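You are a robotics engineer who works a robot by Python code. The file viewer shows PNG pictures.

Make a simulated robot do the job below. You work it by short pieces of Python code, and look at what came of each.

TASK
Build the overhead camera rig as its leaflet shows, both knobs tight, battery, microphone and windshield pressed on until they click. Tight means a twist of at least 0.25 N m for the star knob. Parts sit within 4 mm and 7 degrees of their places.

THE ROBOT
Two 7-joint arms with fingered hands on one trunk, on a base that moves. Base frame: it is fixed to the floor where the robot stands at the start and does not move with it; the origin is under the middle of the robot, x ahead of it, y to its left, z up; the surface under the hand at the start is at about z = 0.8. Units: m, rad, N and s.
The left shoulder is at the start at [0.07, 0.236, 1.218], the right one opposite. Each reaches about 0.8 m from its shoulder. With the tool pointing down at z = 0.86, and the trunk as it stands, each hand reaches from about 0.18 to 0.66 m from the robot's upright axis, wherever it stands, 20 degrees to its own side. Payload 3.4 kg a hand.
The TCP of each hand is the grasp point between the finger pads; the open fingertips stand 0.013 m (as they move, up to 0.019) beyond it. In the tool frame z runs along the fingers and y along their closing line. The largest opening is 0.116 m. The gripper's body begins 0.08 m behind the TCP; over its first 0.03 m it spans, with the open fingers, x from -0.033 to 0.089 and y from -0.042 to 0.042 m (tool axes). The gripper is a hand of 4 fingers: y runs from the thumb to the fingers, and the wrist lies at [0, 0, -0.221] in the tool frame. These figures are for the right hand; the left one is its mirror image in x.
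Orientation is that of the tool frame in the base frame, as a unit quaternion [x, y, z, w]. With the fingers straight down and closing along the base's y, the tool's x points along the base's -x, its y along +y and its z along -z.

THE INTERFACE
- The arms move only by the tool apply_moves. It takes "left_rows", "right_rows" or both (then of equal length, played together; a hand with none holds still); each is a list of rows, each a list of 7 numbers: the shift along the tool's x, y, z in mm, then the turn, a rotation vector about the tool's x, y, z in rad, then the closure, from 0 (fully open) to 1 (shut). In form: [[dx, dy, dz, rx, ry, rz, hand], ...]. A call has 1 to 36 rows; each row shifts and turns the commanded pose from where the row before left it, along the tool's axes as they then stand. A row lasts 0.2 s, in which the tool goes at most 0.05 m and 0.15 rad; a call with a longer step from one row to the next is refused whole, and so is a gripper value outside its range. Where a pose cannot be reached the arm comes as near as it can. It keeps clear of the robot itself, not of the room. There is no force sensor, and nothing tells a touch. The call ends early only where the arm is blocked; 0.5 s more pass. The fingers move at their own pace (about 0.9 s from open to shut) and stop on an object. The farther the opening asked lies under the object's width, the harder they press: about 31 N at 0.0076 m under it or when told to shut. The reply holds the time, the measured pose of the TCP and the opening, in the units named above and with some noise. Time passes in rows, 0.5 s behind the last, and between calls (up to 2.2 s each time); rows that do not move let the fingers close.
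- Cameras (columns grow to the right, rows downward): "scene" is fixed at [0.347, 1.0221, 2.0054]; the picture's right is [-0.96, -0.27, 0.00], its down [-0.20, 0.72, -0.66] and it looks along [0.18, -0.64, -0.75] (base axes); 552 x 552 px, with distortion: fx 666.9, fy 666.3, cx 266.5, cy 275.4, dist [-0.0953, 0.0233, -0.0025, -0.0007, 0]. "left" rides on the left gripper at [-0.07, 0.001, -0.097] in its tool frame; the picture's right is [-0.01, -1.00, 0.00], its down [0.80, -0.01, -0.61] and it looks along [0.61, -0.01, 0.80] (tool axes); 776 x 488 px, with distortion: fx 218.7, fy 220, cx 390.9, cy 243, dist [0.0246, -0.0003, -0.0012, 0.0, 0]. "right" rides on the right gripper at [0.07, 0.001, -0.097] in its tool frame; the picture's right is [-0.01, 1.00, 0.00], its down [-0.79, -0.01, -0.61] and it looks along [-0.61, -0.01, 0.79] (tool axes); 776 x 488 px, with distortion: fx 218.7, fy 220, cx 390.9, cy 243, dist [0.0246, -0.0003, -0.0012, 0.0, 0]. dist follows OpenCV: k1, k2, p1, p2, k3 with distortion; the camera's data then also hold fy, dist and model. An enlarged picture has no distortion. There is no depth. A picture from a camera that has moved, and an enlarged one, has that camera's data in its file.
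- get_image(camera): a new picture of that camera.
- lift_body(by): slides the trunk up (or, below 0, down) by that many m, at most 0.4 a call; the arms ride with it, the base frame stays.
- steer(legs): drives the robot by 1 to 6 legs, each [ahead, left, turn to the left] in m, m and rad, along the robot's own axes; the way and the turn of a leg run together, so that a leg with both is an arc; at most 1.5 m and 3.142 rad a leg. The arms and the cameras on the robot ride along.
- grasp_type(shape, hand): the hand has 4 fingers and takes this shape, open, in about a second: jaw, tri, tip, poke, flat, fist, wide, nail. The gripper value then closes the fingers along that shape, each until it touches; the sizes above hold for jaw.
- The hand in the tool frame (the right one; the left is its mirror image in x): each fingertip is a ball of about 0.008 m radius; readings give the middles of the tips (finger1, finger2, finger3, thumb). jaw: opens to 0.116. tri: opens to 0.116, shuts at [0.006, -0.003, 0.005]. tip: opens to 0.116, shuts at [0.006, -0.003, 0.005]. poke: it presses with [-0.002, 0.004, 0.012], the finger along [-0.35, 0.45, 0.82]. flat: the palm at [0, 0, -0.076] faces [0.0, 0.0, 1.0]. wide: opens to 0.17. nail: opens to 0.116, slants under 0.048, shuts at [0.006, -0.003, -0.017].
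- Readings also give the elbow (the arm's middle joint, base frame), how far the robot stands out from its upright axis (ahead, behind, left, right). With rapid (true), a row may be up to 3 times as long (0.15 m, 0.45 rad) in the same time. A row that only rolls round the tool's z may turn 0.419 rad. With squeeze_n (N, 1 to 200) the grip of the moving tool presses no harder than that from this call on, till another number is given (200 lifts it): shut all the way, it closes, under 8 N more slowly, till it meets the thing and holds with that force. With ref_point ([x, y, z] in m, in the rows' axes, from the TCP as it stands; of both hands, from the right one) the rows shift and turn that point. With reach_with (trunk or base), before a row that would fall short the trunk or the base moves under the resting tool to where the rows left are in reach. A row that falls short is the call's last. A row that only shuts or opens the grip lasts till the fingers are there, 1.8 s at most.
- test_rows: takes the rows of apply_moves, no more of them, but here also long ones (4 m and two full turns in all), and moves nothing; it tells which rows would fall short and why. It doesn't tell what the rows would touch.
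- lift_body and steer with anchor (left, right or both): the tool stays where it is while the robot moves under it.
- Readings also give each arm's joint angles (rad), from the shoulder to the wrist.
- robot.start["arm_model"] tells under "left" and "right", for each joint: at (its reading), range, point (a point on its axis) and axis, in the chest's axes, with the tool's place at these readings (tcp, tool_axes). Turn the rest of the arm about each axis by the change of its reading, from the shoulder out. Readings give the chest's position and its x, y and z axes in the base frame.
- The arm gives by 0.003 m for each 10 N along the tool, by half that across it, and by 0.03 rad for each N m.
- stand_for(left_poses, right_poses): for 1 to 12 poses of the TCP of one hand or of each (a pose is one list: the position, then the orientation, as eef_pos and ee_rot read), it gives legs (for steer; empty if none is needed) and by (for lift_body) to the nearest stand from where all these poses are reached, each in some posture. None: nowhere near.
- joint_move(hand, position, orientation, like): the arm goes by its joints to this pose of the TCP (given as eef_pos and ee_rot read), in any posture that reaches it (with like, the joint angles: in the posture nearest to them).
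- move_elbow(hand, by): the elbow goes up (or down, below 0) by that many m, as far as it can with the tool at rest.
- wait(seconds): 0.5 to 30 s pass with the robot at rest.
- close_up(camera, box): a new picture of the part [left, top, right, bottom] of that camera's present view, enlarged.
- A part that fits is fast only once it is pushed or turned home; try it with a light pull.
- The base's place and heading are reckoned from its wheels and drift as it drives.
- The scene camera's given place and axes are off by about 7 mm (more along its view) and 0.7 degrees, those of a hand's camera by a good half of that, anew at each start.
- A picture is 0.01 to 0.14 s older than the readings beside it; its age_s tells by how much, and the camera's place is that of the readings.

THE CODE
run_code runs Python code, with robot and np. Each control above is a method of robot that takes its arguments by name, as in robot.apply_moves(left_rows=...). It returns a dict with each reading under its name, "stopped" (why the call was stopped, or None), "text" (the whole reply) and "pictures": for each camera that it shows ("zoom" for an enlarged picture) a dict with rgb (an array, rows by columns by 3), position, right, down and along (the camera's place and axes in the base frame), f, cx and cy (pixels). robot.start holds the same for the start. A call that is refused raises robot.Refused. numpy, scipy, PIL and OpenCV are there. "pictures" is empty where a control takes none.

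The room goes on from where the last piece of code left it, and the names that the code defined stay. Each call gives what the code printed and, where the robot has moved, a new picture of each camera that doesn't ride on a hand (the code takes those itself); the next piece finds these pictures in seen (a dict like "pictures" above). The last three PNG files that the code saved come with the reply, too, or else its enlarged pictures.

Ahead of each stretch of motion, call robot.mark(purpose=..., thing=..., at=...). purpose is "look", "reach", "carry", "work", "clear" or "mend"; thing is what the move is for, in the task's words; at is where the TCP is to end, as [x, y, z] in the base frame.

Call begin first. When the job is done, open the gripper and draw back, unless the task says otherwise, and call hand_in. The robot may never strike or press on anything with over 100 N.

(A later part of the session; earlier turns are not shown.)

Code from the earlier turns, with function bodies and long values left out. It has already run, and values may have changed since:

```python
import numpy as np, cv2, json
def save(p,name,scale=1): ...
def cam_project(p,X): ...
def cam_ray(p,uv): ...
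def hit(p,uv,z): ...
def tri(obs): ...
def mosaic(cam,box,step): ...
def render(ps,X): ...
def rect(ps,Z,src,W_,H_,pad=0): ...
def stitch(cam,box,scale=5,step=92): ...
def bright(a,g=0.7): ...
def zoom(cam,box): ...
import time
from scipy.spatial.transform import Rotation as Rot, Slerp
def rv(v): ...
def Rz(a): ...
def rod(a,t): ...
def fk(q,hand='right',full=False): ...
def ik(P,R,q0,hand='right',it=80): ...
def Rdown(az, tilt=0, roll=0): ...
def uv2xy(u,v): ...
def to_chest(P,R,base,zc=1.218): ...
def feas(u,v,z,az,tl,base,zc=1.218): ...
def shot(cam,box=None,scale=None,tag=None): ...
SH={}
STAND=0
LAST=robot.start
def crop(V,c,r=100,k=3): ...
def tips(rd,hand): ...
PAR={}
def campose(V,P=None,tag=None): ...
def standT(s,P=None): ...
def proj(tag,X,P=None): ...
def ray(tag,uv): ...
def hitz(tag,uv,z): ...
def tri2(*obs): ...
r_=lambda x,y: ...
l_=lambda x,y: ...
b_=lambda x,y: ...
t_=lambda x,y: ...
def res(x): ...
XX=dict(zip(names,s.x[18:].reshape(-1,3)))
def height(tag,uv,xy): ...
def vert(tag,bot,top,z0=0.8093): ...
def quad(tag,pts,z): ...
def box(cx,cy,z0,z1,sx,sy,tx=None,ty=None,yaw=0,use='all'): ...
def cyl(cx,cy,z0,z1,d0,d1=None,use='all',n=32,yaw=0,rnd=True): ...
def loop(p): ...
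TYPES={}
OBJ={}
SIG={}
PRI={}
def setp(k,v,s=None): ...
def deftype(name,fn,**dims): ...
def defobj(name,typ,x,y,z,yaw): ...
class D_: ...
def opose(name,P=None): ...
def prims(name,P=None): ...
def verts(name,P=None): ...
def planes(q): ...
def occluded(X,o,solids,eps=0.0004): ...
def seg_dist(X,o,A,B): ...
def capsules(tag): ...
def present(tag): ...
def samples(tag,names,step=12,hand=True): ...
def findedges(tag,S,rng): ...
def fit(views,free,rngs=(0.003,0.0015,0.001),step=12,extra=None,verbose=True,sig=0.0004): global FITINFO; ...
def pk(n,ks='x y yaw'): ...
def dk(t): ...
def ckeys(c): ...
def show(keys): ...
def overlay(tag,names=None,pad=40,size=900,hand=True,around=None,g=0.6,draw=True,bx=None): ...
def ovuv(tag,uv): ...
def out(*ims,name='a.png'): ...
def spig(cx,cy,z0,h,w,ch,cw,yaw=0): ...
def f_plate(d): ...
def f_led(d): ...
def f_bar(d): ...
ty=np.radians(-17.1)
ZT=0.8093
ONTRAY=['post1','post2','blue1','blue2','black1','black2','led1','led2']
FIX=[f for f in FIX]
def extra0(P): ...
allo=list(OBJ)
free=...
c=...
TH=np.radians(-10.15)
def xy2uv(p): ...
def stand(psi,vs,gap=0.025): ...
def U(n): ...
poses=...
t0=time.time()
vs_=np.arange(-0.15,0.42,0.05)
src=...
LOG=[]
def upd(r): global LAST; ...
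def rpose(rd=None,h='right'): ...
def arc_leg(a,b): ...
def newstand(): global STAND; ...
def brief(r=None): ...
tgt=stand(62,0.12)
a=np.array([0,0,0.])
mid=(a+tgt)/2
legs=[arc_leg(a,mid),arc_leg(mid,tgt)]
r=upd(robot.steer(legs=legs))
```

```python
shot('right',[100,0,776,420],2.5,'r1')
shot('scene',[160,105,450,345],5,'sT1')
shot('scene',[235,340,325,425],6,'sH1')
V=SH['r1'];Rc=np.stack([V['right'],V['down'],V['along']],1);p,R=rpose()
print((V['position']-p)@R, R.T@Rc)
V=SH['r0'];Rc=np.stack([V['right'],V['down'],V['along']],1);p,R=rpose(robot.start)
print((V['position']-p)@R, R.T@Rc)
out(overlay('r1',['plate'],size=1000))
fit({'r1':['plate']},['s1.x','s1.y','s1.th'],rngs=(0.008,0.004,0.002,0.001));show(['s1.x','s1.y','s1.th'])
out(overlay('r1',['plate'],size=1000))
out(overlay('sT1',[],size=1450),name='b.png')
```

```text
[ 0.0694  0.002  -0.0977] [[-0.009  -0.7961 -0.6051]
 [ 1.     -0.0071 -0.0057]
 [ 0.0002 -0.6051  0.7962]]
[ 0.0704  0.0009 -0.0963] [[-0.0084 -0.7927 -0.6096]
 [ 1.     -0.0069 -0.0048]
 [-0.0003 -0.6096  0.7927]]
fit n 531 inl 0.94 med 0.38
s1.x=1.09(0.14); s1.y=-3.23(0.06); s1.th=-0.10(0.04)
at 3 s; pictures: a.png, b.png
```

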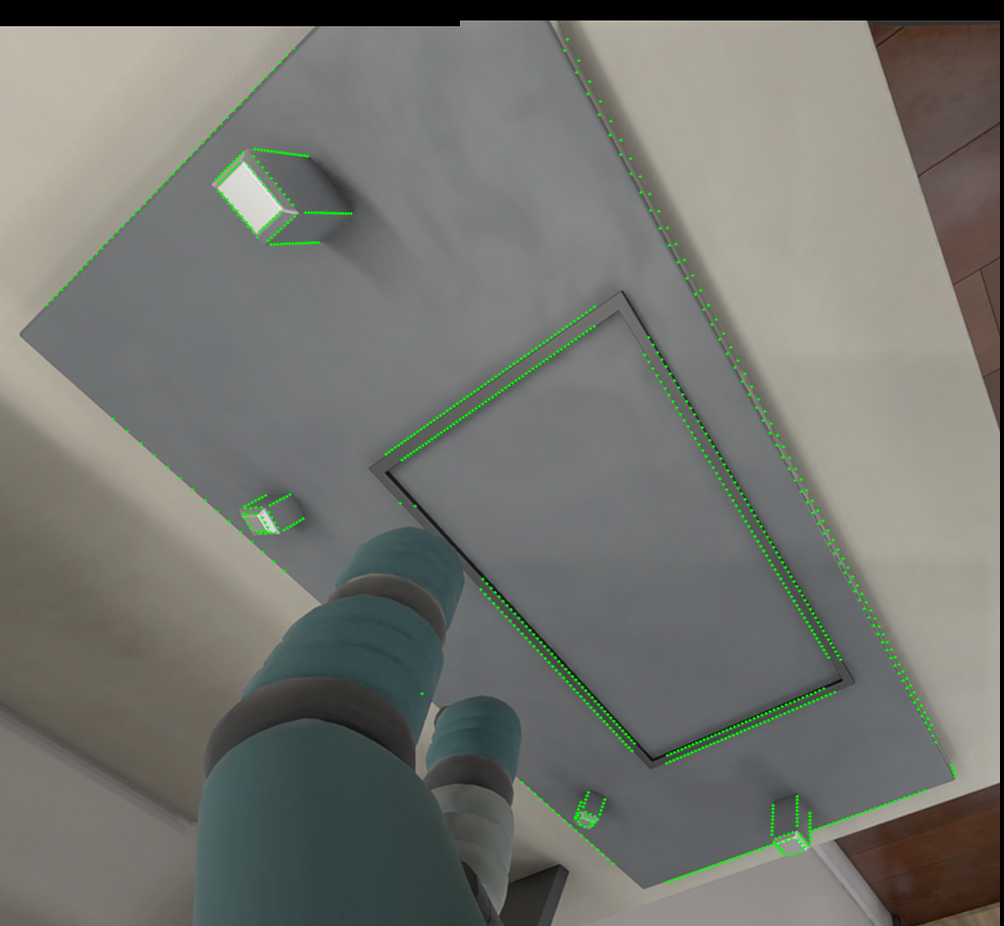

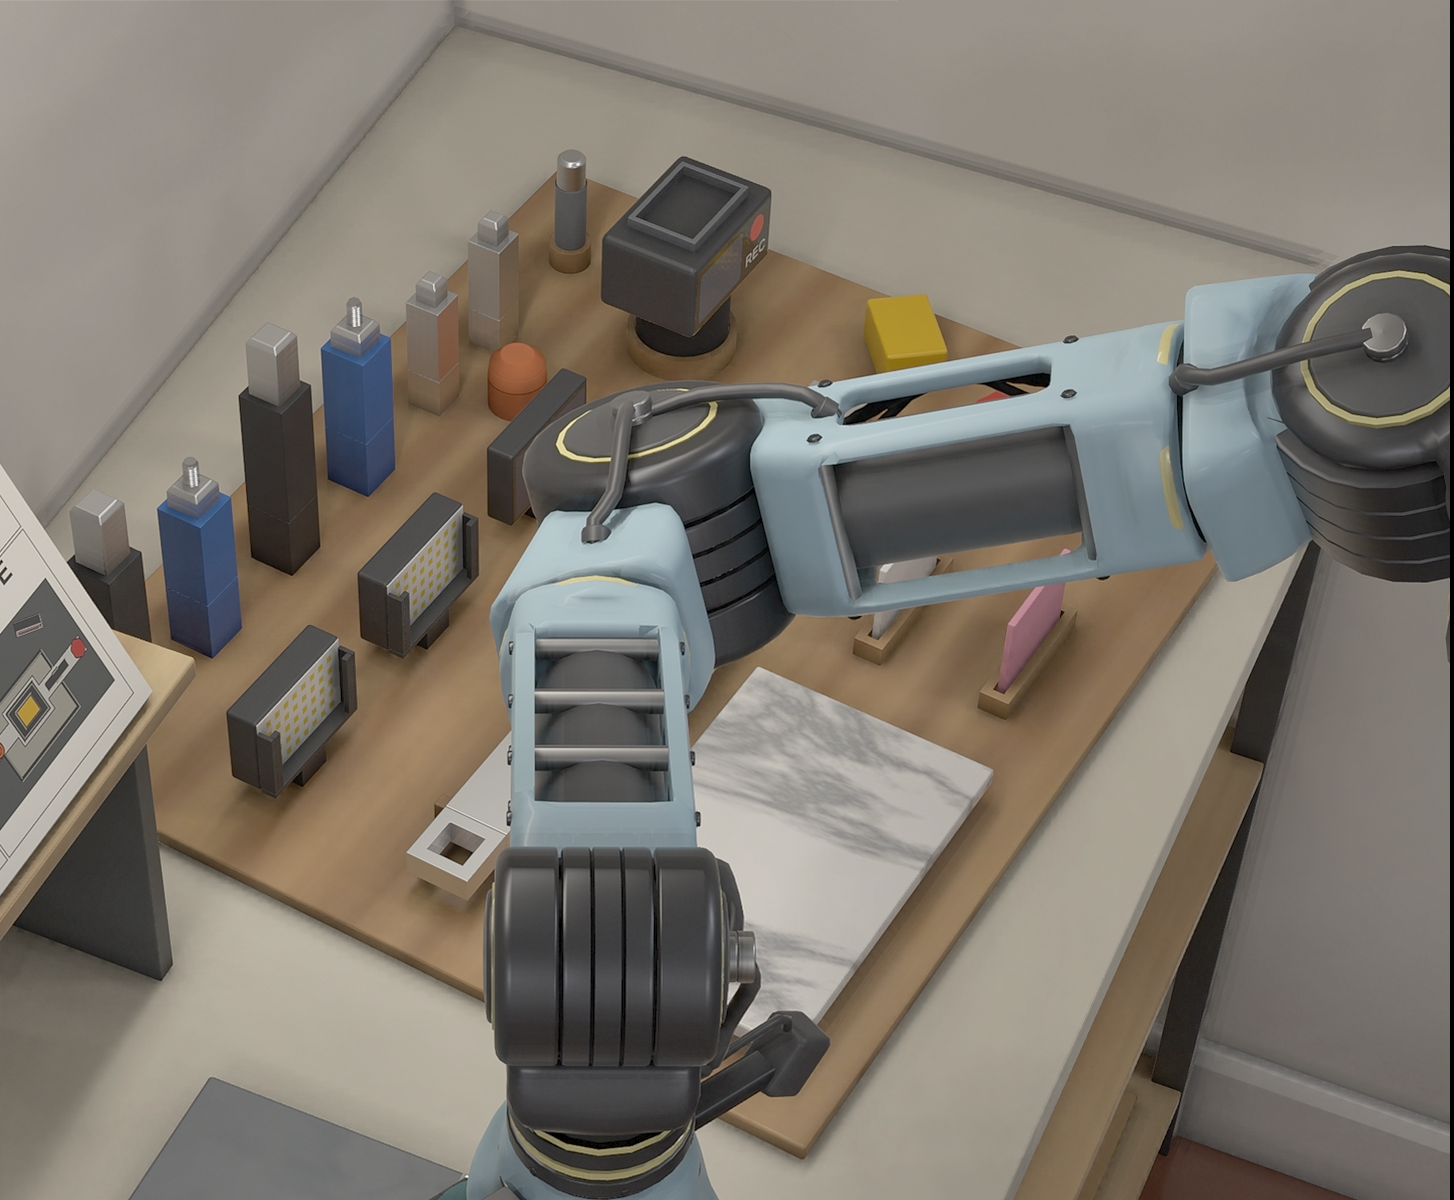

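```python
src=r'''
def w2r(p,R=None):
    Rs,ts=standT(STAND);return (Rs.T@(np.array(p,float)-ts),Rs.T@R) if R is not None else Rs.T@(np.array(p,float)-ts)
def r2w(p,R):
    Rs,ts=standT(STAND);return Rs@p+ts,Rs@R
def plan(p0,R0,g0,way,acc=0.014,rmax=0.135):
    """way: dicts p,R,g,v (m/row on the way there),r (corner radius),yaw (signed total turn about z if > pi)"""
    W=[dict(p=p0,R=R0,g=g0)];
    for w in way:
        w=dict(w);w.setdefault('p',W[-1]['p']);w.setdefault('R',W[-1]['R']);w.setdefault('g',W[-1]['g']);w['p']=np.array(w['p'],float);W.append(w)
    N=200;P=[W[0]['p']];Q=[W[0]['R']];G=[g0];Vm=[0.04]
    for a,b in zip(W[:-1],W[1:]):
        s=np.arange(1,N+1)/N;P+=list(a['p']+s[:,None]*(b['p']-a['p']));d=Rot.from_matrix(b['R']@a['R'].T).as_rotvec()
        Q+=list(Rot.from_rotvec(s[:,None]*d).as_matrix()@a['R']);G+=list(a['g']+s*(b['g']-a['g']));Vm+=[b.get('v',0.04)]*N
    P=np.array(P)
    for i in range(1,len(W)-1):
        r=W[i].get('r',0.03);La=np.linalg.norm(W[i]['p']-W[i-1]['p']);Lb=np.linalg.norm(W[i+1]['p']-W[i]['p'])
        if min(La,Lb)<1e-4 or r<=0: continue
        na=int(N*min(0.5,r/La));nb=int(N*min(0.5,r/Lb))
        if min(na,nb)<1: continue
        A,B,C=P[i*N-na].copy(),P[i*N].copy(),P[i*N+nb].copy();s=np.r_[np.linspace(0,.5,na+1),np.linspace(.5,1,nb+1)[1:]][:,None]
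        P[i*N-na:i*N+nb+1]=(1-s)**2*A+2*s*(1-s)*B+s*s*C
    Q=Rot.from_matrix(np.array(Q));ds=np.linalg.norm(np.diff(P,axis=0),axis=1);dr=(Q[1:]*Q[:-1].inv()).magnitude()
    L=np.maximum(ds,dr*0.04/rmax)+1e-9;v=np.minimum(0.045,np.minimum(np.array(Vm[1:])*L/np.maximum(ds,1e-12),rmax*L/np.maximum(dr,1e-12)));v[0]=min(v[0],acc*0.5);v[-1]=min(v[-1],acc*0.4)
    for i in range(1,len(v)): v[i]=min(v[i],np.sqrt(v[i-1]**2+2*acc*L[i]))
    for i in range(len(v)-2,-1,-1): v[i]=min(v[i],np.sqrt(v[i+1]**2+2*acc*L[i]))
    T=np.r_[0,np.cumsum(L/v)];n=max(1,int(np.ceil(T[-1])));u=np.interp(np.arange(1,n+1)*T[-1]/n,T,np.arange(len(T)))
    Ps=np.stack([np.interp(u,np.arange(len(T)),P[:,k]) for k in range(3)],1);Qs=Slerp(np.arange(len(T)),Q)(u).as_matrix();Gs=np.interp(u,np.arange(len(T)),G)
    rows=[];p,R=p0,R0
    for p1,R1,g in zip(Ps,Qs,Gs):
        rows.append([float(x) for x in np.r_[1000*R.T@(p1-p),Rot.from_matrix(R.T@R1).as_rotvec(),np.clip(g,0,1)]]);p,R=p1,R1
    return rows,Ps
GRIP=0.;CMD=None
def now():
    """best estimate of the tool in the world"""
    return EST if EST is not None else r2w(*rpose())
EST=None
def go(way,test=False,hold=0,quiet=False,start=None,**kw):
    global GRIP,EST,CMD
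    p0,R0=start or now();rows,Ps=plan(p0,R0,GRIP,way);rows+=[[0,0,0,0,0,0,rows[-1][6]]]*hold
    if test:
        for k in range(0,1): r=robot.test_rows(right_rows=rows[:36]);print(len(rows),'rows:',r['text'][:600])
        return rows
    for i in range(0,len(rows),36):
        r=upd(robot.apply_moves(right_rows=rows[i:i+36],**kw));GRIP=rows[min(i+35,len(rows)-1)][6]
        if r.get('stopped'): break
    EST=None;Rl=[w['R'] for w in way if 'R' in w];CMD=(Ps[-1],Rl[-1] if Rl else R0);p,R=now()
    if not quiet: print(len(rows),'rows; err mm',np.round(1000*(p-CMD[0]),1),'deg',np.round(np.degrees(Rot.from_matrix(R@CMD[1].T).as_rotvec()),2));brief()
    return r
def grip(g,n=1,**kw):
    global GRIP
    r=upd(robot.apply_moves(right_rows=[[0,0,0,0,0,0,g]]*n,**kw));GRIP=g;print('w',r['right_gripper_width'],'tips',r['right_fingertips'],'pos',r['right_eef_pos']);return r
def mark(purpose,thing,at): robot.mark(purpose=purpose,thing=thing,at=[round(float(x),4) for x in at])
def opos(n): return opose(n)[1]
D2R=np.pi/180
'''
open('lib3.py','w').write(src);exec(src)
r=upd(robot.grasp_type(shape='wide',hand='right'));print(r['right_fingertips'],r['right_gripper_width']);brief()
Rt=Rdown(PAR['tile.yaw']+np.pi/2);pt=opos('tile')
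way=[dict(p=pt+[0,0.08,0.13],R=Rt,r=0.08),dict(p=pt+[0,0,0.06],g=0.1)]
rows=go(way,test=True)
P=robot.get_image(camera='right')['pictures']['right'];p,R=rpose();print((P['position']-p)@R,P['position']-SH['r1']['position'],P['along']-SH['r1']['along'])
```

```text
[[0.0189, 0.0942, -0.0133], [-0.0186, 0.094, -0.013], [-0.0187, -0.094, -0.0131], [0.0184, -0.094, -0.0129]] 0.1701
t 4.4 pos [0.4783, 0.4014, 1.0097] q [-0.439, 0.898, 0.0, -0.001] w 0.1701 j [1.075, 0.803, -0.927, 1.878, -1.827, 1.922, 2.491] el [0.5212, 0.1158, 1.1358] base [0.0376, 0.1678, 0.909] cz 1.218
13 rows: right hand would fall short: row 8, 9 (row 8: joint 4 at its end (1 is at the shoulder); short by 0.01 m and 0.017 rad; another posture of the arm reaches the last pose; with reach_with the robot looks for a place from which the rows are in reach)
right fingertips at the last pose, as now bent (base frame): [[0.39, 0.011, 0.897], [0.402, 0.047, 0.897], [0.581, -0.008, 0.897], [0.57, -0.045, 0.897]]
[ 0.0689  0.0025 -0.0965] [ 0.0006 -0.0008 -0.0018] [-0.0008  0.0029  0.0013]
at 4 s; pictures: scene
```

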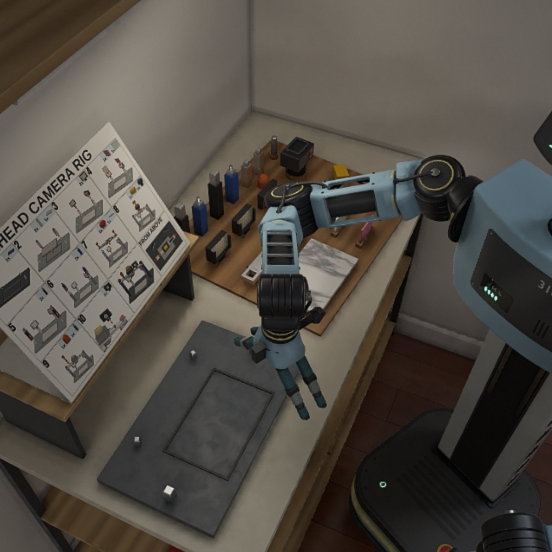

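```python
def simq(way,start=None,q=None,every=3):
    p0,R0=start or now();rows,Ps=plan(p0,R0,GRIP,way);q=np.array(LAST['right_joint angles']) if q is None else q;p,R=p0,R0
    C=np.array(LAST['chest axes']).T;c=np.array(LAST['chest position'])
    for i,r in enumerate(rows):
        p=p+R@np.array(r[:3])/1000;R=R@rv(r[3:6]);pr,Rr=w2r(p,R);q,e=ik(C.T@(pr-c),C.T@Rr,q)
        if i%every==every-1 or i==len(rows)-1: print(i+1,np.round(p,3),np.round(q,2),'el',np.round(C@fk(q,full=True)[2][3]+c,2),round(e,4))
    return q
way=[dict(p=pt+[0.045,0.12,0.10],R=Rdown(PAR['tile.yaw']+np.pi/2-0.05),r=0.1),dict(p=pt+[0,0,0.055],R=Rt,g=0.1)]
simq(way);rows=go(way,test=True)
rows=go(way+[dict(p=pt+[0,0,0.005])],test=True)
```

```text
3 [0.493 0.326 0.987] [ 0.92  1.1  -0.86  2.09 -1.77  1.8   2.35] el [0.52 0.03 1.15] 0.0001
6 [0.514 0.214 0.953] [ 0.66  1.66 -0.85  2.3  -1.64  1.39  2.04] el [ 0.49 -0.08  1.23] 0.0001
9 [0.52  0.101 0.916] [ 0.59  2.11 -1.16  2.38 -1.59  0.92  1.63] el [ 0.42 -0.12  1.32] 0.0
12 [0.491 0.008 0.882] [ 0.55  2.3  -1.51  2.4  -1.69  0.6   1.4 ] el [ 0.39 -0.13  1.36] 0.0
13 [ 0.488 -0.002  0.878] [ 0.54  2.31 -1.55  2.4  -1.7   0.56  1.37] el [ 0.39 -0.13  1.36] 0.0
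13 rows: every row is in reach
right fingertips at the last pose, as now bent (base frame): [[0.39, 0.011, 0.892], [0.402, 0.047, 0.892], [0.581, -0.008, 0.892], [0.57, -0.045, 0.892]]
14 rows: every row is in reach
right fingertips at the last pose, as now bent (base frame): [[0.391, 0.011, 0.842], [0.402, 0.047, 0.842], [0.581, -0.008, 0.842], [0.57, -0.045, 0.842]]
at 4 s; pictures: scene
```

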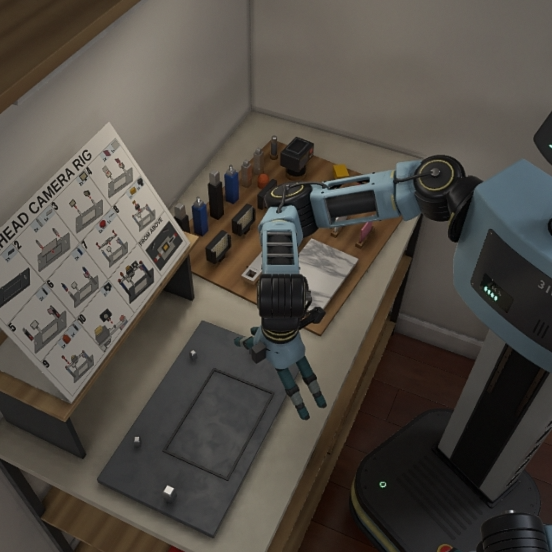

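```python
src=r'''
def noisekeys(tag,sp=0.0007,sr=0.002):
    for i in range(6):
        if f'n{tag}.{i}' not in PAR: setp(f'n{tag}.{i}',0,sr if i<3 else sp)
    return [f'n{tag}.{i}' for i in range(6)]
CAMP=np.array([0.07,0.001,-0.097]);CAMR=Rot.from_matrix(np.array([[-0.0087,-0.7944,-0.6073],[1,-0.007,-0.0053],[0,-0.6073,0.7944]])).as_matrix()
def toolpose(tag):
    """tool pose in the world from the fitted camera pose"""
    R,p=campose(SH[tag],None,tag);d=[PAR[f'right.{i}'] for i in range(6)]
    R=R@rv(d[:3]).T;p=p-R@d[3:];Rt=R@CAMR.T;return p-Rt@CAMP,Rt
def skeys(): return [f's{STAND}.x',f's{STAND}.y',f's{STAND}.th']
def bbox(cam,X,pad=10):
    """box in the camera's px around world points"""
    if cam=='scene':
        V=SH['sT0'];u=proj('sT0',X);u=(u-[V['cx'],V['cy']])/V['f']*666.9+[266.5,275.4]
    else:
        p,R=now();Rc=R@CAMR;Y=(np.atleast_2d(X)-p-R@CAMP)@Rc;Y[:,2]=np.maximum(Y[:,2],0.02);u=Y[:,:2]/Y[:,2:]*218.7+[390.9,243]
    return [u[:,0].min()-pad,u[:,1].min()-pad,u[:,0].max()+pad,u[:,1].max()+pad]
'''
open('lib4.py','w').write(src);exec(src)
mark('reach','backdrop tile',pt+[0,0,0.005])
go([dict(p=pt+[0.045,0.12,0.10],R=Rdown(PAR['tile.yaw']+np.pi/2-0.05),r=0.1),dict(p=pt+[0,0,0.05],R=Rt,g=0.1)])
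print(LAST['right_fingertips'])
shot('right',[60,0,716,420],2.5,'r2')
shot('scene',bbox('scene',np.r_[verts('tile'),[now()[0]+[0,0,0.1]]]),5,'s2')
out(overlay('r2',size=1000),overlay('s2',['tile'],size=600,pad=150))
```

```text
13 rows; err mm [-0.8  0.6  0.9] deg [-0.05 -0.32  0.13]
t 7.7 pos [0.486, 0.0013, 0.874] q [-0.595, 0.804, -0.002, 0.002] w 0.1539 j [0.698, 2.304, -1.655, 2.402, -1.768, 0.648, 1.379] el [0.3743, -0.1402, 1.3423] base [0.0376, 0.1678, 0.909] cz 1.2186
[[0.0199, 0.0847, -0.0065], [-0.0192, 0.0836, -0.0066], [-0.0187, -0.0846, -0.0059], [0.0186, -0.0848, -0.0071]]
at 8 s; pictures: scene, a.png
```

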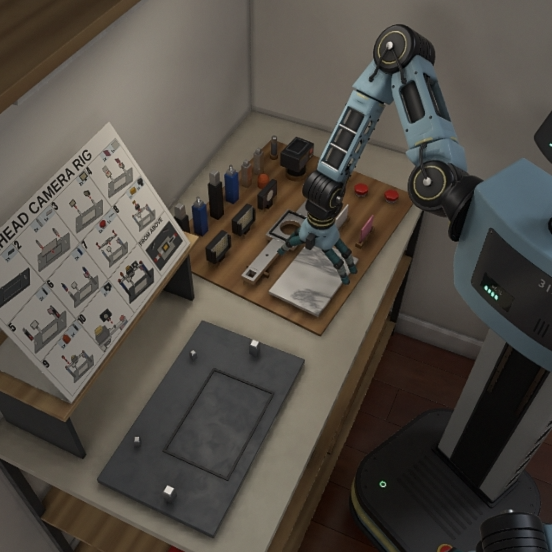

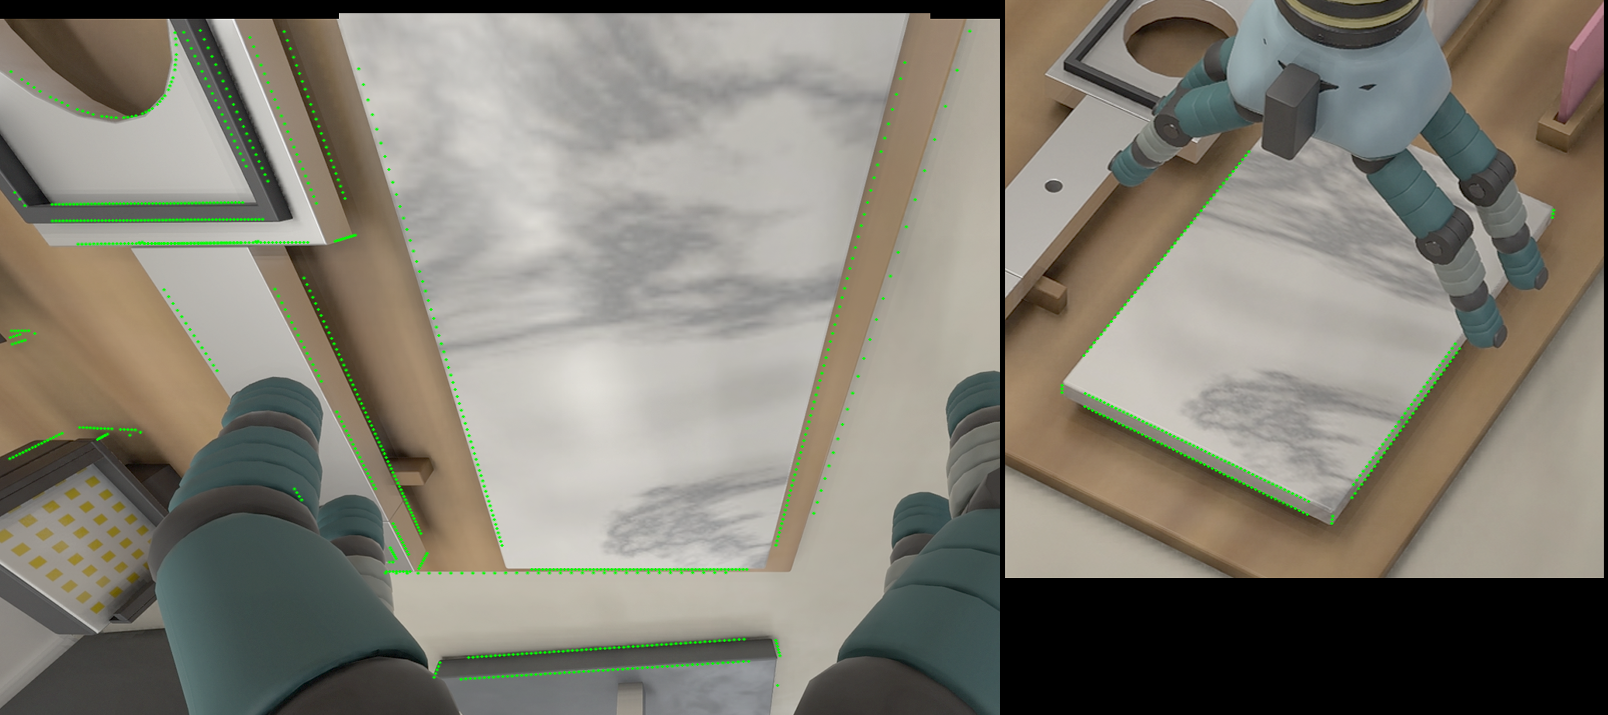

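```python
for t in ('r0','l0','r1','r2'): noisekeys(t)
FIXT=[('r0',(1563,605),0),('r0',(1495,770),1),('r0',(840,772),2),('r0',(767,610),3)]
def toolposeP(tag,P):
    R,p=campose(SH[tag],P,tag);d=[P[f'right.{i}'] for i in range(6)]
    R=R@rv(d[:3]).T;p=p-R@d[3:];Rt=R@CAMR.T;return p-Rt@CAMP,Rt
NOMT=np.array([[0.019,0.066,0.005],[-0.019,0.066,0.005],[-0.019,-0.066,0.005],[0.019,-0.066,0.005]])
def reading_res(tag,P):
    p,R=toolposeP(tag,P);Rs,ts=standT(SH[tag]['stand'],P);p2,R2=rpose(SH[tag]['rd'])
    return np.r_[(p-Rs@p2-ts)/0.0007,Rot.from_matrix(R@(Rs@R2).T).as_rotvec()/0.0025]
RT=['r0','r1','r2']
def extra1(P):
    r=[]
    for t,uv,Y,s in FIX[:4]: r+=list((proj(t,Y,P)[0]-uv)/4)
    p,R=toolposeP('r0',P)
    for t,uv,i in FIXT: r+=list((proj(t,p+R@NOMT[i],P)[0]-uv)/6)
    for t in RT: r+=list(reading_res(t,P))
    for n in ONTRAY: r.append((P[n+'.z']-P['tray.z'])/0.0001)
    r.append((P['tray.z']-P['Tray:t']-P['plate.z']+P['Plate:t'])/0.0002)
    return np.array(r)
for t in TYPES:
    for k in dk(t): PRI[k]=PAR[k];SIG[k]=0.004
notp=[n for n in allo if n!='plate']
VIEWS={'sT0':notp,'sT1':notp,'sB0':['plate'],'r0':allo,'l0':['plate','tray','tile','bar','gel','dif'],'r1':['plate'],'r2':['plate','tray','tile','bar'],'s2':['tile','bar']}
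free1=free+skeys()+sum([noisekeys(t) for t in ('r0','l0','r1','r2')],[])
fit(VIEWS,free1,extra=extra1,rngs=(0.003,0.0015,0.001,0.001))
show(['Plate:sx','Plate:sy','Plate:py','Plate:fsx','Plate:fsy','Tile:sx','Tile:sy','Tile:t','Black:h','Plate:fh'])
for n in ('plate','tile','tray'): show(pk(n,'x y z yaw'))
for c in ('scene','left','right'): show(ckeys(c))
show(skeys())
for t in ('r0','l0','r1','r2'): show(noisekeys(t))
print(extra1(PAR).round(1))
p,R=toolpose('r2');print(p-opos('tile'),np.degrees(Rot.from_matrix(R@Rdown(PAR['tile.yaw']+np.pi/2).T).as_rotvec()))
```

```text
fit n 6777 inl 0.91 med 0.18
Plate:sx=248.54(0.36); Plate:sy=417.80(0.57); Plate:py=179.28(0.27); Plate:fsx=131.37(0.21); Plate:fsy=201.61(0.31); Tile:sx=129.17(0.18); Tile:sy=199.19(0.29); Tile:t=8.61(0.16); Black:h=109.42(0.24); Plate:fh=4.52(0.11)
plate.x=617.67(0.90); plate.y=409.47(0.96); plate.z=817.23(0.66); plate.yaw=-10.14(0.09)
tile.x=487.34(0.56); tile.y=-2.43(0.63); tile.z=822.62(0.67); tile.yaw=-17.15(0.09)
tray.x=579.29(0.61); tray.y=-176.97(0.64); tray.z=809.11(0.66); tray.yaw=-17.15(0.09)
scene.0=-0.40(0.03); scene.1=0.99(0.06); scene.2=0.52(0.07); scene.3=4.66(1.76); scene.4=0.03(0.85); scene.5=5.15(2.25)
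left.0=0.15(0.12); left.1=0.17(0.12); left.2=-0.30(0.13); left.3=0.33(1.06); left.4=-4.37(1.03); left.5=-1.02(0.99)
right.0=-0.15(0.06); right.1=-0.03(0.07); right.2=-0.12(0.08); right.3=1.11(0.52); right.4=-0.40(0.48); right.5=2.66(0.71)
s1.x=-0.67(0.84); s1.y=-2.56(0.92); s1.th=-0.12(0.09)
nr0.0=-0.01(0.06); nr0.1=0.11(0.06); nr0.2=-0.05(0.08); nr0.3=0.43(0.46); nr0.4=0.06(0.47); nr0.5=0.21(0.32)
nl0.0=0.00(0.11); nl0.1=-0.01(0.11); nl0.2=0.03(0.11); nl0.3=0.13(0.69); nl0.4=-0.01(0.69); nl0.5=-0.06(0.69)
nr1.0=0.03(0.06); nr1.1=-0.04(0.07); nr1.2=0.04(0.06); nr1.3=0.48(0.46); nr1.4=-0.39(0.45); nr1.5=-0.37(0.35)
nr2.0=0.10(0.06); nr2.1=-0.05(0.06); nr2.2=0.03(0.06); nr2.3=-0.55(0.47); nr2.4=-0.54(0.45); nr2.5=0.07(0.31)
[-0.8 -0.7 -0.  -0.  -0.9 -0.2 -0.4 -0.3 -0.3 -1.  -0.1  0.2  0.1  0.4  0.3 -1.1  0.2 -0.1 -0.6  0.  -0.4 -0.2 -0.   0.7  0.3 -0.7  0.3  0.2  0.1  0.6  1.
 -0.1  0.5 -0.1  0.2  0.1  0.1  0.5  0.3  0.4 -0.4  0.2  0.5]
[-0.0023  0.0018  0.0521] [-0.0632 -0.2439  0.0175]
at 8 s; pictures: none, as the robot has not moved
```

```python
EST=toolpose('r2');pt=opos('tile');Rt=Rdown(PAR['tile.yaw']+np.pi/2)
go([dict(p=pt+[0,0,0.025],R=Rt,g=0.14,v=0.02,r=0.01),dict(p=pt+[0,0,0.005],g=0.18,v=0.01)])
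print(LAST['right_fingertips'])
shot('right',[130,60,650,360],3,'r3')
shot('scene',bbox('scene',np.r_[verts('tile'),[now()[0]+[0,0,0.1]]]),6,'s3')
fit({'r3':['plate','tray','tile','bar']},noisekeys('r3'),extra=lambda P:reading_res('r3',P));show(noisekeys('r3'))
p,R=toolpose('r3');print(p-opos('tile'),np.degrees(Rot.from_matrix(R@Rt.T).as_rotvec()))
out(overlay('r3',size=900),overlay('s3',['tile'],size=700,pad=30,draw=False))
```

```text
4 rows; err mm [ 0.1 -0.4 -1. ] deg [-0.2   0.28 -0.06]
t 9.4 pos [0.4885, -0.0005, 0.8266] q [-0.594, 0.804, 0.0, -0.003] w 0.1384 j [0.693, 2.128, -1.747, 2.29, -1.923, 0.585, 1.515] el [0.4092, -0.1399, 1.3079] base [0.0376, 0.1678, 0.909] cz 1.2186
[[0.0182, 0.0778, -0.0032], [-0.0182, 0.077, -0.0022], [-0.0191, -0.0783, -0.0019], [0.0188, -0.0775, -0.0017]]
fit n 204 inl 1.0 med 0.09
nr3.0=-0.00(0.04); nr3.1=-0.05(0.06); nr3.2=0.04(0.05); nr3.3=-0.35(0.17); nr3.4=-1.14(0.17); nr3.5=0.77(0.08)
[0.0003 0.0007 0.0052] [-0.2507  0.3414 -0.0391]
at 9 s; pictures: scene, a.png
```

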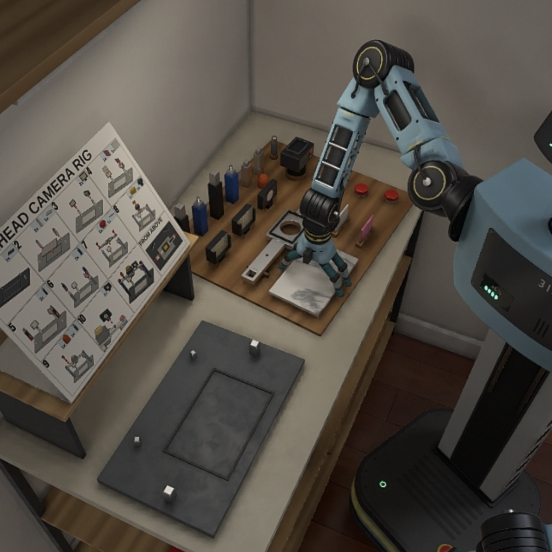

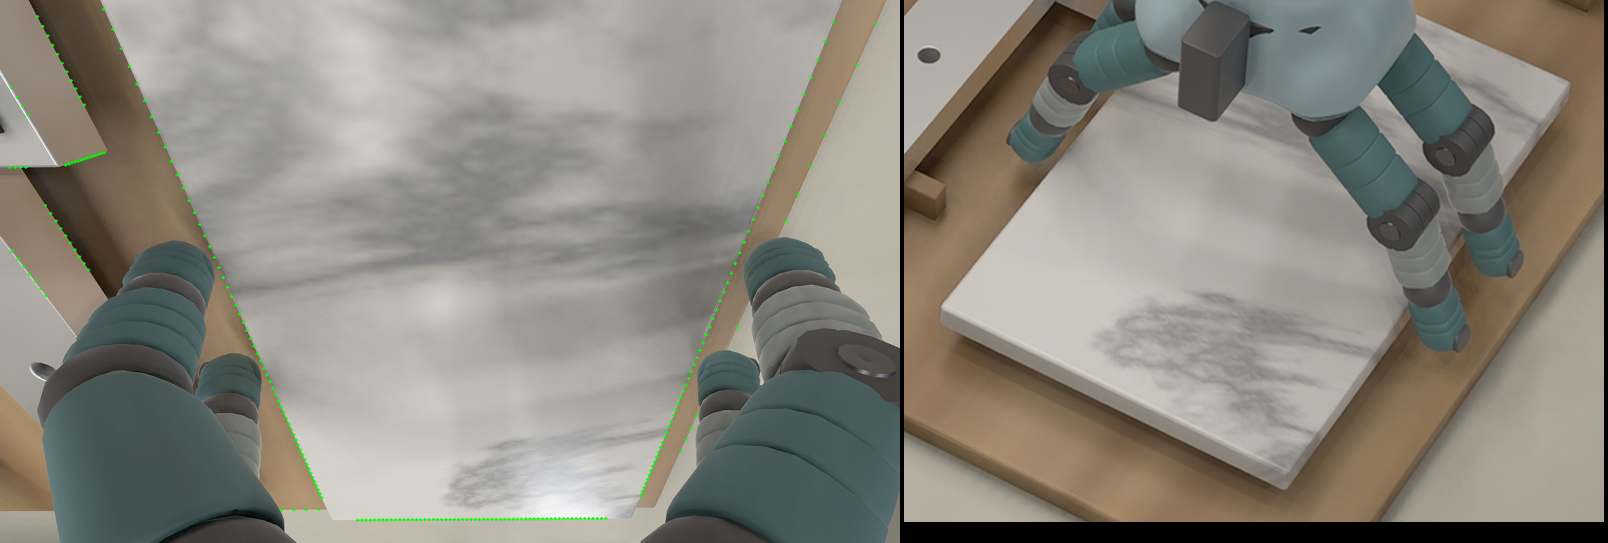

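```python
r=upd(robot.apply_moves(right_rows=[[0,0,-1.2,0,0,0,0.2],[0,0,0,0,0,0,0.36]],squeeze_n=28));GRIP=0.36
print(r['right_gripper_width'],r['right_fingertips'])
pf=opose('plate')[0]@[PAR['Plate:fx'],0,0]+opos('plate')
mark('carry','backdrop tile',pf+[0,0,0.008])
p,R=now()
go([dict(p=p+[0,0,0.03],v=0.012)])
print(LAST['right_fingertips'])
src=r'''
HELD=None
def attach(name,tag=None,pose=None):
    global HELD
    p,R=pose or toolpose(tag);Ro,po=opose(name);HELD=(name,R.T@(po-p),R.T@Ro)
    print('in hand: p',np.round(1000*HELD[1],1),'rot',np.round(Rot.from_matrix(HELD[2]).as_euler('xyz',degrees=True),1))
def setpose(name,p,R,sp=0.003,sr=0.03):
    z=R[:,2];ax=np.cross([0,0,1],z);s=np.linalg.norm(ax);t=ax*(np.arcsin(min(1,s))/s if s>1e-9 else 1);Ry=rv(t).T@R
    for k,v,sg in zip(('x','y','z','yaw','rx','ry'),(*p,np.arctan2(Ry[1,0],Ry[0,0]),t[0],t[1]),(sp,sp,sp,sr,sr,sr)): setp(f'{name}.{k}',v,sg)
def predict(pose=None,**k):
    p,R=pose or now();setpose(HELD[0],p+R@HELD[1],R@HELD[2],**k)
def toolfor(po,Ro):
    R=Ro@HELD[2].T;return np.array(po)-R@HELD[1],R
A6='x y z yaw rx ry'
'''
open('lib5.py','w').write(src);exec(src)
PAR0=dict(PAR)
p3,R3=toolpose('r3');attach('tile',pose=(p3+[0,0,0.0012],R3));predict()
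shot('right',[130,0,650,360],2.5,'r4')
shot('scene',bbox('scene',np.r_[verts('tile'),[now()[0]+[0,0,0.1]]]),6,'s4')
fit({'r4':['plate','tray','tile','bar'],'s4':['tile']},noisekeys('r4')+pk('tile',A6),extra=lambda P:reading_res('r4',P));show(noisekeys('r4'));show(pk('tile',A6))
attach('tile','r4')
out(overlay('r4',size=800),overlay('s4',['tile'],size=600,pad=30))
```

```text
0.1202 [[0.0195, 0.072, 0.0003], [-0.0189, 0.0725, 0.0016], [-0.0189, -0.0699, 0.0024], [0.0194, -0.0689, 0.001]]
3 rows; err mm [-1.1 -0.8 -1.2] deg [0. 0. 0.]
t 11.8 pos [0.4887, -0.0009, 0.8586] q [-0.595, 0.804, 0.0, -0.003] w 0.1161 j [0.681, 2.243, -1.672, 2.361, -1.801, 0.625, 1.414] el [0.3871, -0.1404, 1.3363] base [0.0376, 0.1679, 0.909] cz 1.2176
[[0.0195, 0.072, 0.0003], [-0.0187, 0.0714, 0.0016], [-0.0187, -0.0693, 0.0016], [0.0188, -0.0691, 0.0017]]
in hand: p [0.7 0.  6.4] rot [-179.7    0.3  -90. ]
fit n 400 inl 0.67 med 0.2
nr4.0=0.13(0.05); nr4.1=-0.13(0.05); nr4.2=0.09(0.05); nr4.3=-0.38(0.22); nr4.4=0.09(0.19); nr4.5=0.14(0.25)
tile.x=486.75(0.13); tile.y=-6.38(0.27); tile.z=852.15(0.25); tile.yaw=-17.05(0.08); tile.rx=-0.95(0.11); tile.ry=-0.80(0.20)
in hand: p [ 4.2 -0.5  7. ] rot [179.6   1.3 -90. ]
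at 12 s; pictures: scene, a.png
```

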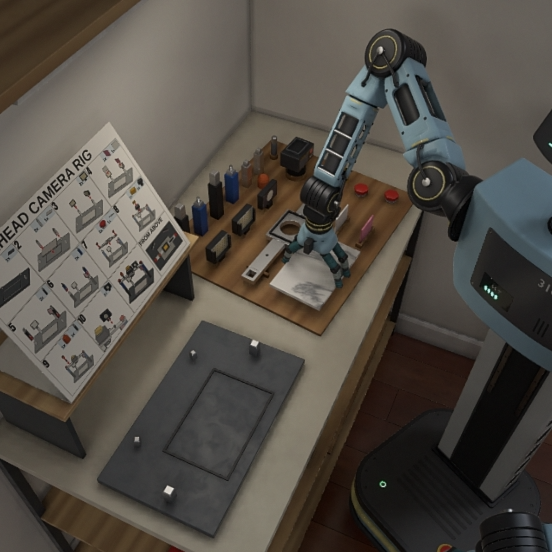

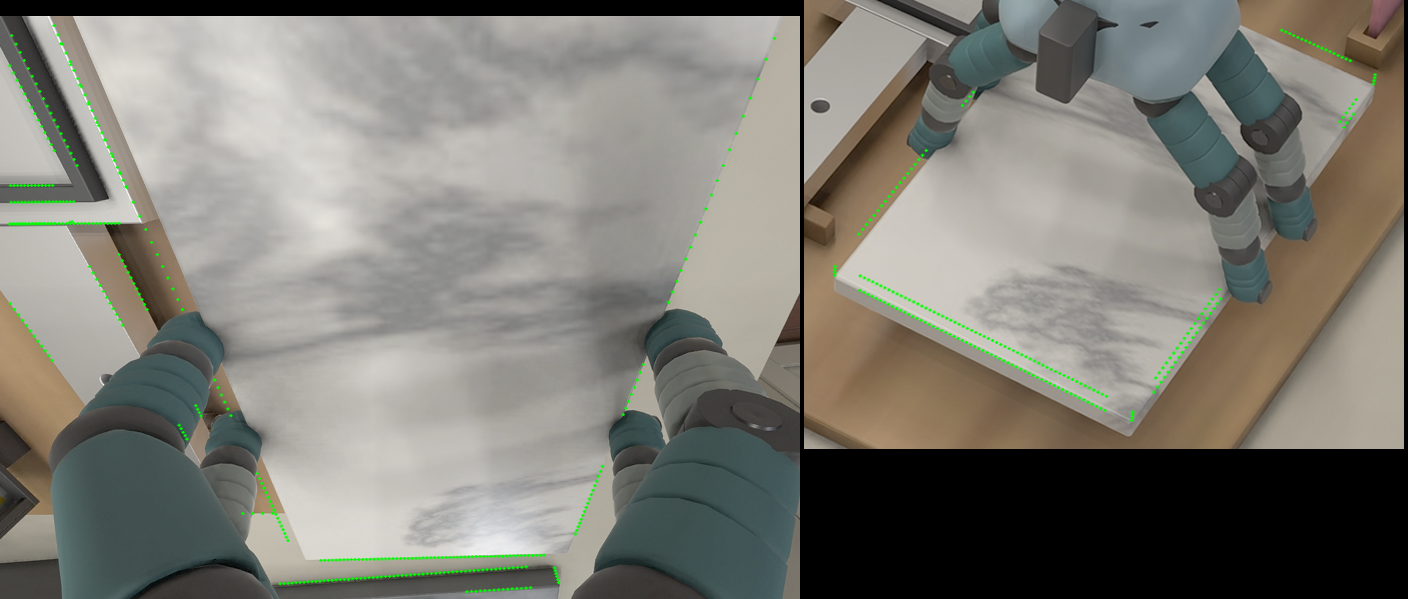

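```python
attach('tile',pose=(p3+[0,0,0.0012],R3)) if False else None
p4,R4=toolpose('r4');HELD=('tile',np.array([0,0.001,0.010]),Rot.from_euler('xyz',[180,0,-90],degrees=True).as_matrix());predict((p4,R4),sp=0.005,sr=0.05)
fit({'r4':['plate','tray','tile','bar'],'s4':['tile']},noisekeys('r4')+pk('tile',A6),extra=lambda P:reading_res('r4',P),rngs=(0.005,0.003,0.0015,0.001));show(pk('tile',A6));print(FITINFO['blocks'])
attach('tile','r4')
z1=zoom('right',[200,200,300,290]);z2=zoom('right',[490,200,590,290])
out(overlay('s4',['tile'],size=700,pad=30),bright(z1['rgb'][:,130:650]),bright(z2['rgb'][:,130:650]))
```

```text
fit n 413 inl 0.98 med 0.19
tile.x=486.10(0.09); tile.y=-2.02(0.12); tile.z=849.10(0.16); tile.yaw=-17.10(0.06); tile.rx=-0.86(0.07); tile.ry=-0.75(0.11)
{('r4', 'plate'): (51, 0.92), ('r4', 'tray'): (5, 0.8), ('r4', 'tile'): (122, 0.98), ('r4', 'bar'): (109, 0.95), ('s4', 'tile'): (126, 0.99)}
in hand: p [ 0.2  1.4 10. ] rot [179.7   1.2 -90. ]
at 12 s; pictures: a.png
```

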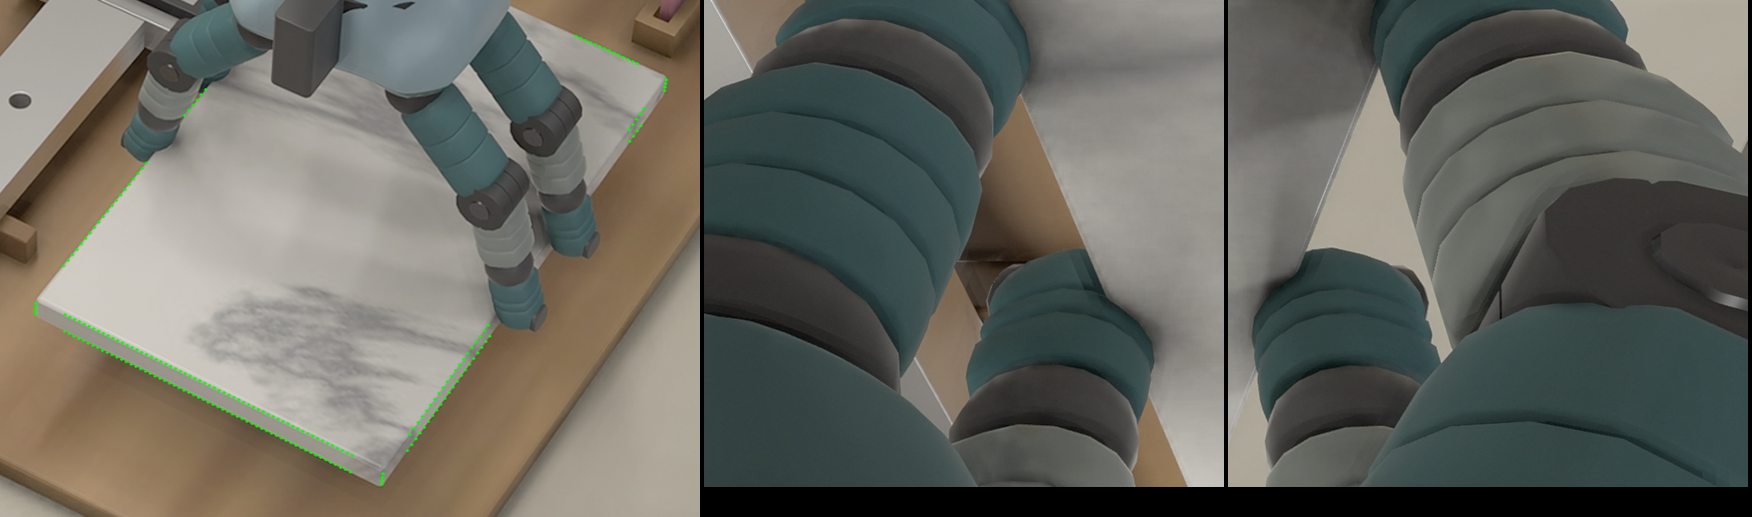

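```python
za=zoom('right',[290,260,490,380])
upd(robot.wait(seconds=1.0));print(LAST['right_fingertips'],LAST['right_gripper_width'])
zb=zoom('right',[290,260,490,380])
def shift(a,b,bx):
    f=lambda z:cv2.cvtColor(z['rgb'],cv2.COLOR_RGB2GRAY)[bx[1]:bx[3],bx[0]:bx[2]].astype(np.float32)
    M=np.eye(2,3,dtype=np.float32);cc,M=cv2.findTransformECC(f(a),f(b),M,cv2.MOTION_TRANSLATION,(3,100,1e-6),None,5);return M[:,2],cc
print(shift(za,zb,[250,150,600,400]),za['f'])
```

```text
[[0.0195, 0.0621, 0.0055], [-0.0187, 0.0611, 0.0046], [-0.0184, -0.0615, 0.0051], [0.0197, -0.061, 0.0055]] 0.1084
(array([0.6796, 0.0905], dtype=float32), 0.8791004369998628) 852.8
at 13 s; pictures: scene, 184_zoom.png, 186_zoom.png
```

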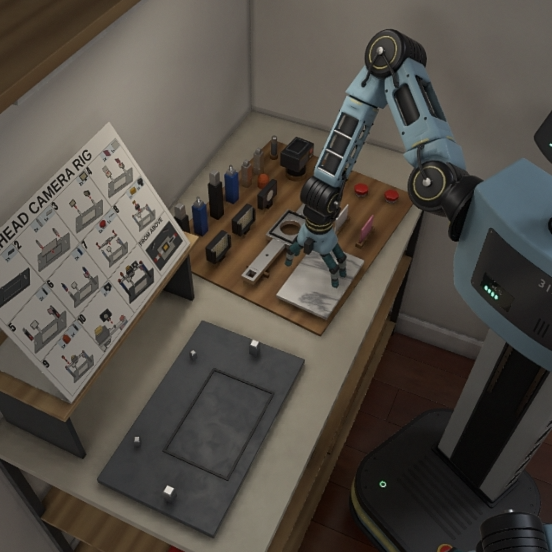

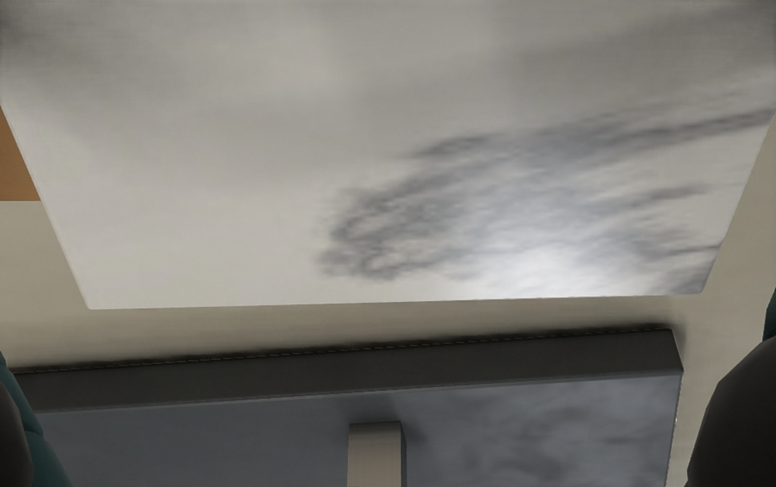

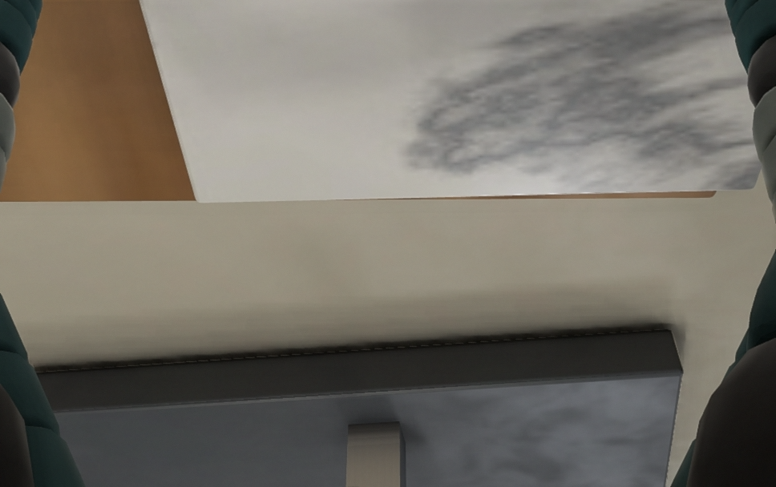

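```python
for k in pk('tile',A6): PAR[k]=PAR0[k]
shot('right',[130,0,700,360],2.5,'r5')
shot('scene',bbox('scene',np.r_[verts('tile'),[now()[0]+[0,0,0.1]]],20),6,'s5')
setpose('tile',opos('tile')+[-0.016,0.004,0],Rz(PAR['tile.yaw']-0.01),sp=0.01,sr=0.05)
fit({'r5':['plate','tray','tile','bar'],'s5':['tile']},noisekeys('r5')+pk('tile',A6),extra=lambda P:reading_res('r5',P),rngs=(0.008,0.005,0.003,0.0015,0.001));show(pk('tile',A6));print(FITINFO['blocks'])
def tipdots(tag,a,pose):
    p,R=pose;x0,y0,k=SH[tag]['ov'];Rc,o=campose(SH[tag],None,tag)
    for tp in SH[tag]['rd']['right_fingertips']:
        X=p+R@np.array(tp);u=(proj(tag,X)[0]-[x0,y0])*k;r=0.008*SH[tag]['f']/((X-o)@Rc[:,2])*k
        cv2.circle(a,(int(u[0]*16),int(u[1]*16)),int(r*16),(255,0,255),1,cv2.LINE_AA,4)
    return a
out(tipdots('s5',overlay('s5',['tile'],size=900,pad=60),toolpose('r5')),tipdots('s4',overlay('s4',[],size=900,around=verts('tile'),pad=60),toolpose('r4')))
```

```text
fit n 502 inl 0.99 med 0.17
tile.x=470.69(0.07); tile.y=1.30(0.11); tile.z=822.37(0.16); tile.yaw=-15.42(0.06); tile.rx=0.13(0.08); tile.ry=0.09(0.12)
{('r5', 'plate'): (48, 0.92), ('r5', 'tray'): (25, 0.96), ('r5', 'tile'): (113, 0.99), ('r5', 'bar'): (125, 1.0), ('s5', 'tile'): (191, 0.99)}
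at 13 s; pictures: a.png
```

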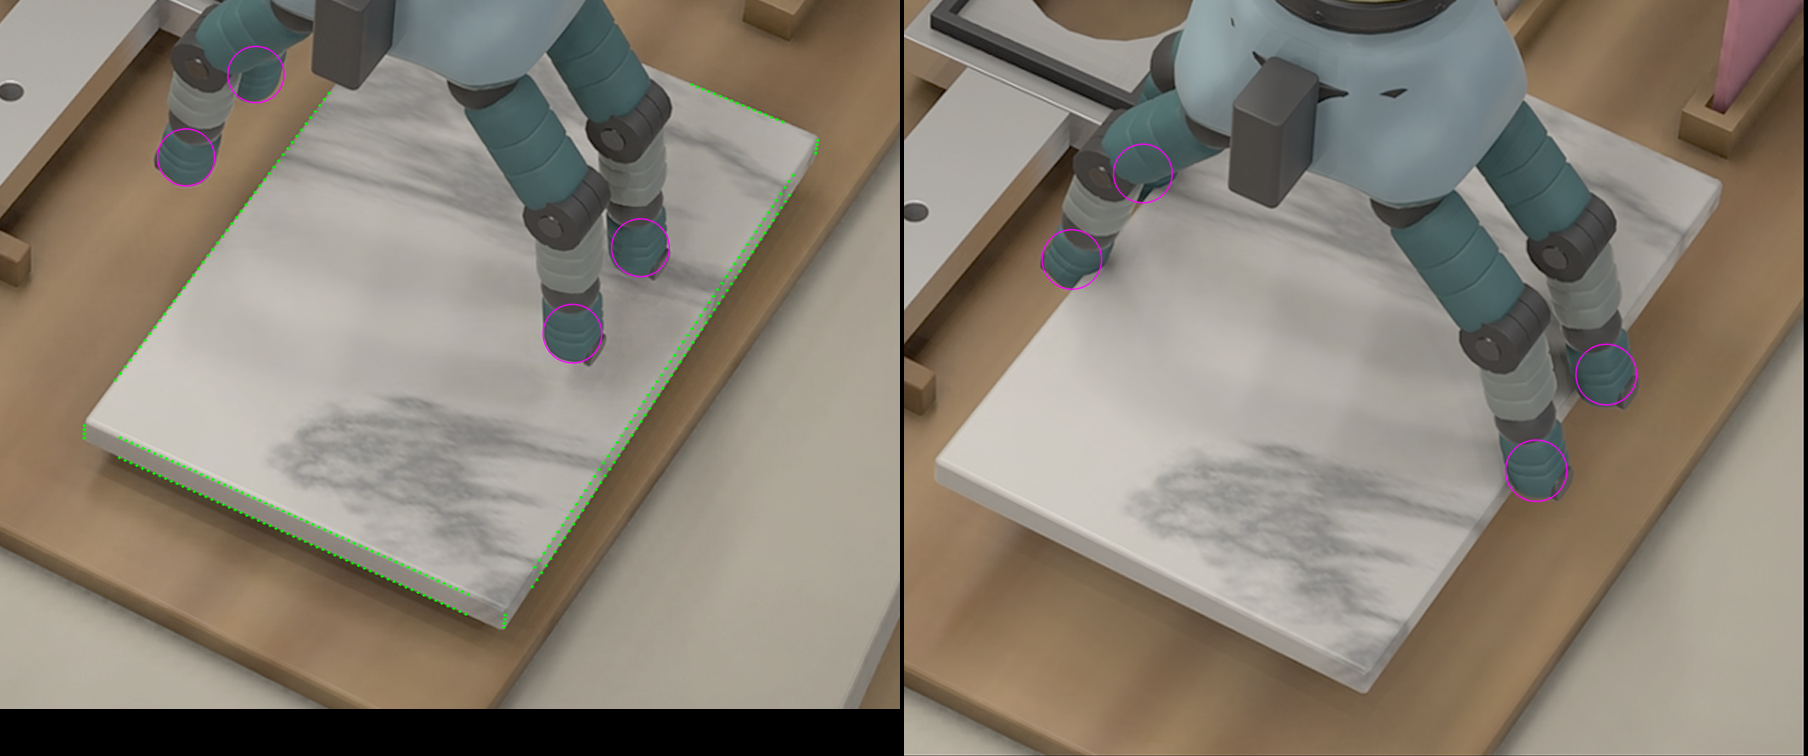

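```python
out(overlay('r5',['tile'],size=800,pad=300))
PAR['tile.rx']=PAR['tile.ry']=0.
EST=toolpose('r5');pt=opos('tile');Rt=Rdown(PAR['tile.yaw']+np.pi/2);print(EST[0]-pt)
way=[dict(p=(EST[0]+pt)/2*[1,1,0]+[0,0,EST[0][2]],g=0.12,v=0.006,r=0.004),dict(p=pt+[0,0,0.028],R=Rt,g=0.12,v=0.008,r=0.006),dict(p=pt+[0,0,0.0005],g=0.16,v=0.012)]
rows=go(way,test=True);print(np.round(rows,2))
```

```text
[ 0.0165 -0.0032  0.0363]
6 rows: every row is in reach
right fingertips at the last pose, as now bent (base frame): [[0.407, 0.001, 0.817], [0.418, 0.037, 0.818], [0.536, 0.004, 0.818], [0.526, -0.032, 0.817]]
[[ 0.55  5.21  0.05  0.    0.   -0.    0.21]
 [ 0.55  5.31  2.17  0.   -0.   -0.01  0.12]
 [ 0.43  4.53  5.26  0.   -0.   -0.02  0.12]
 [ 0.13  1.68  8.94  0.   -0.   -0.    0.13]
 [ 0.    0.   10.48  0.    0.    0.    0.15]
 [ 0.    0.    8.94  0.    0.    0.    0.16]]
at 13 s; pictures: scene, a.png
```

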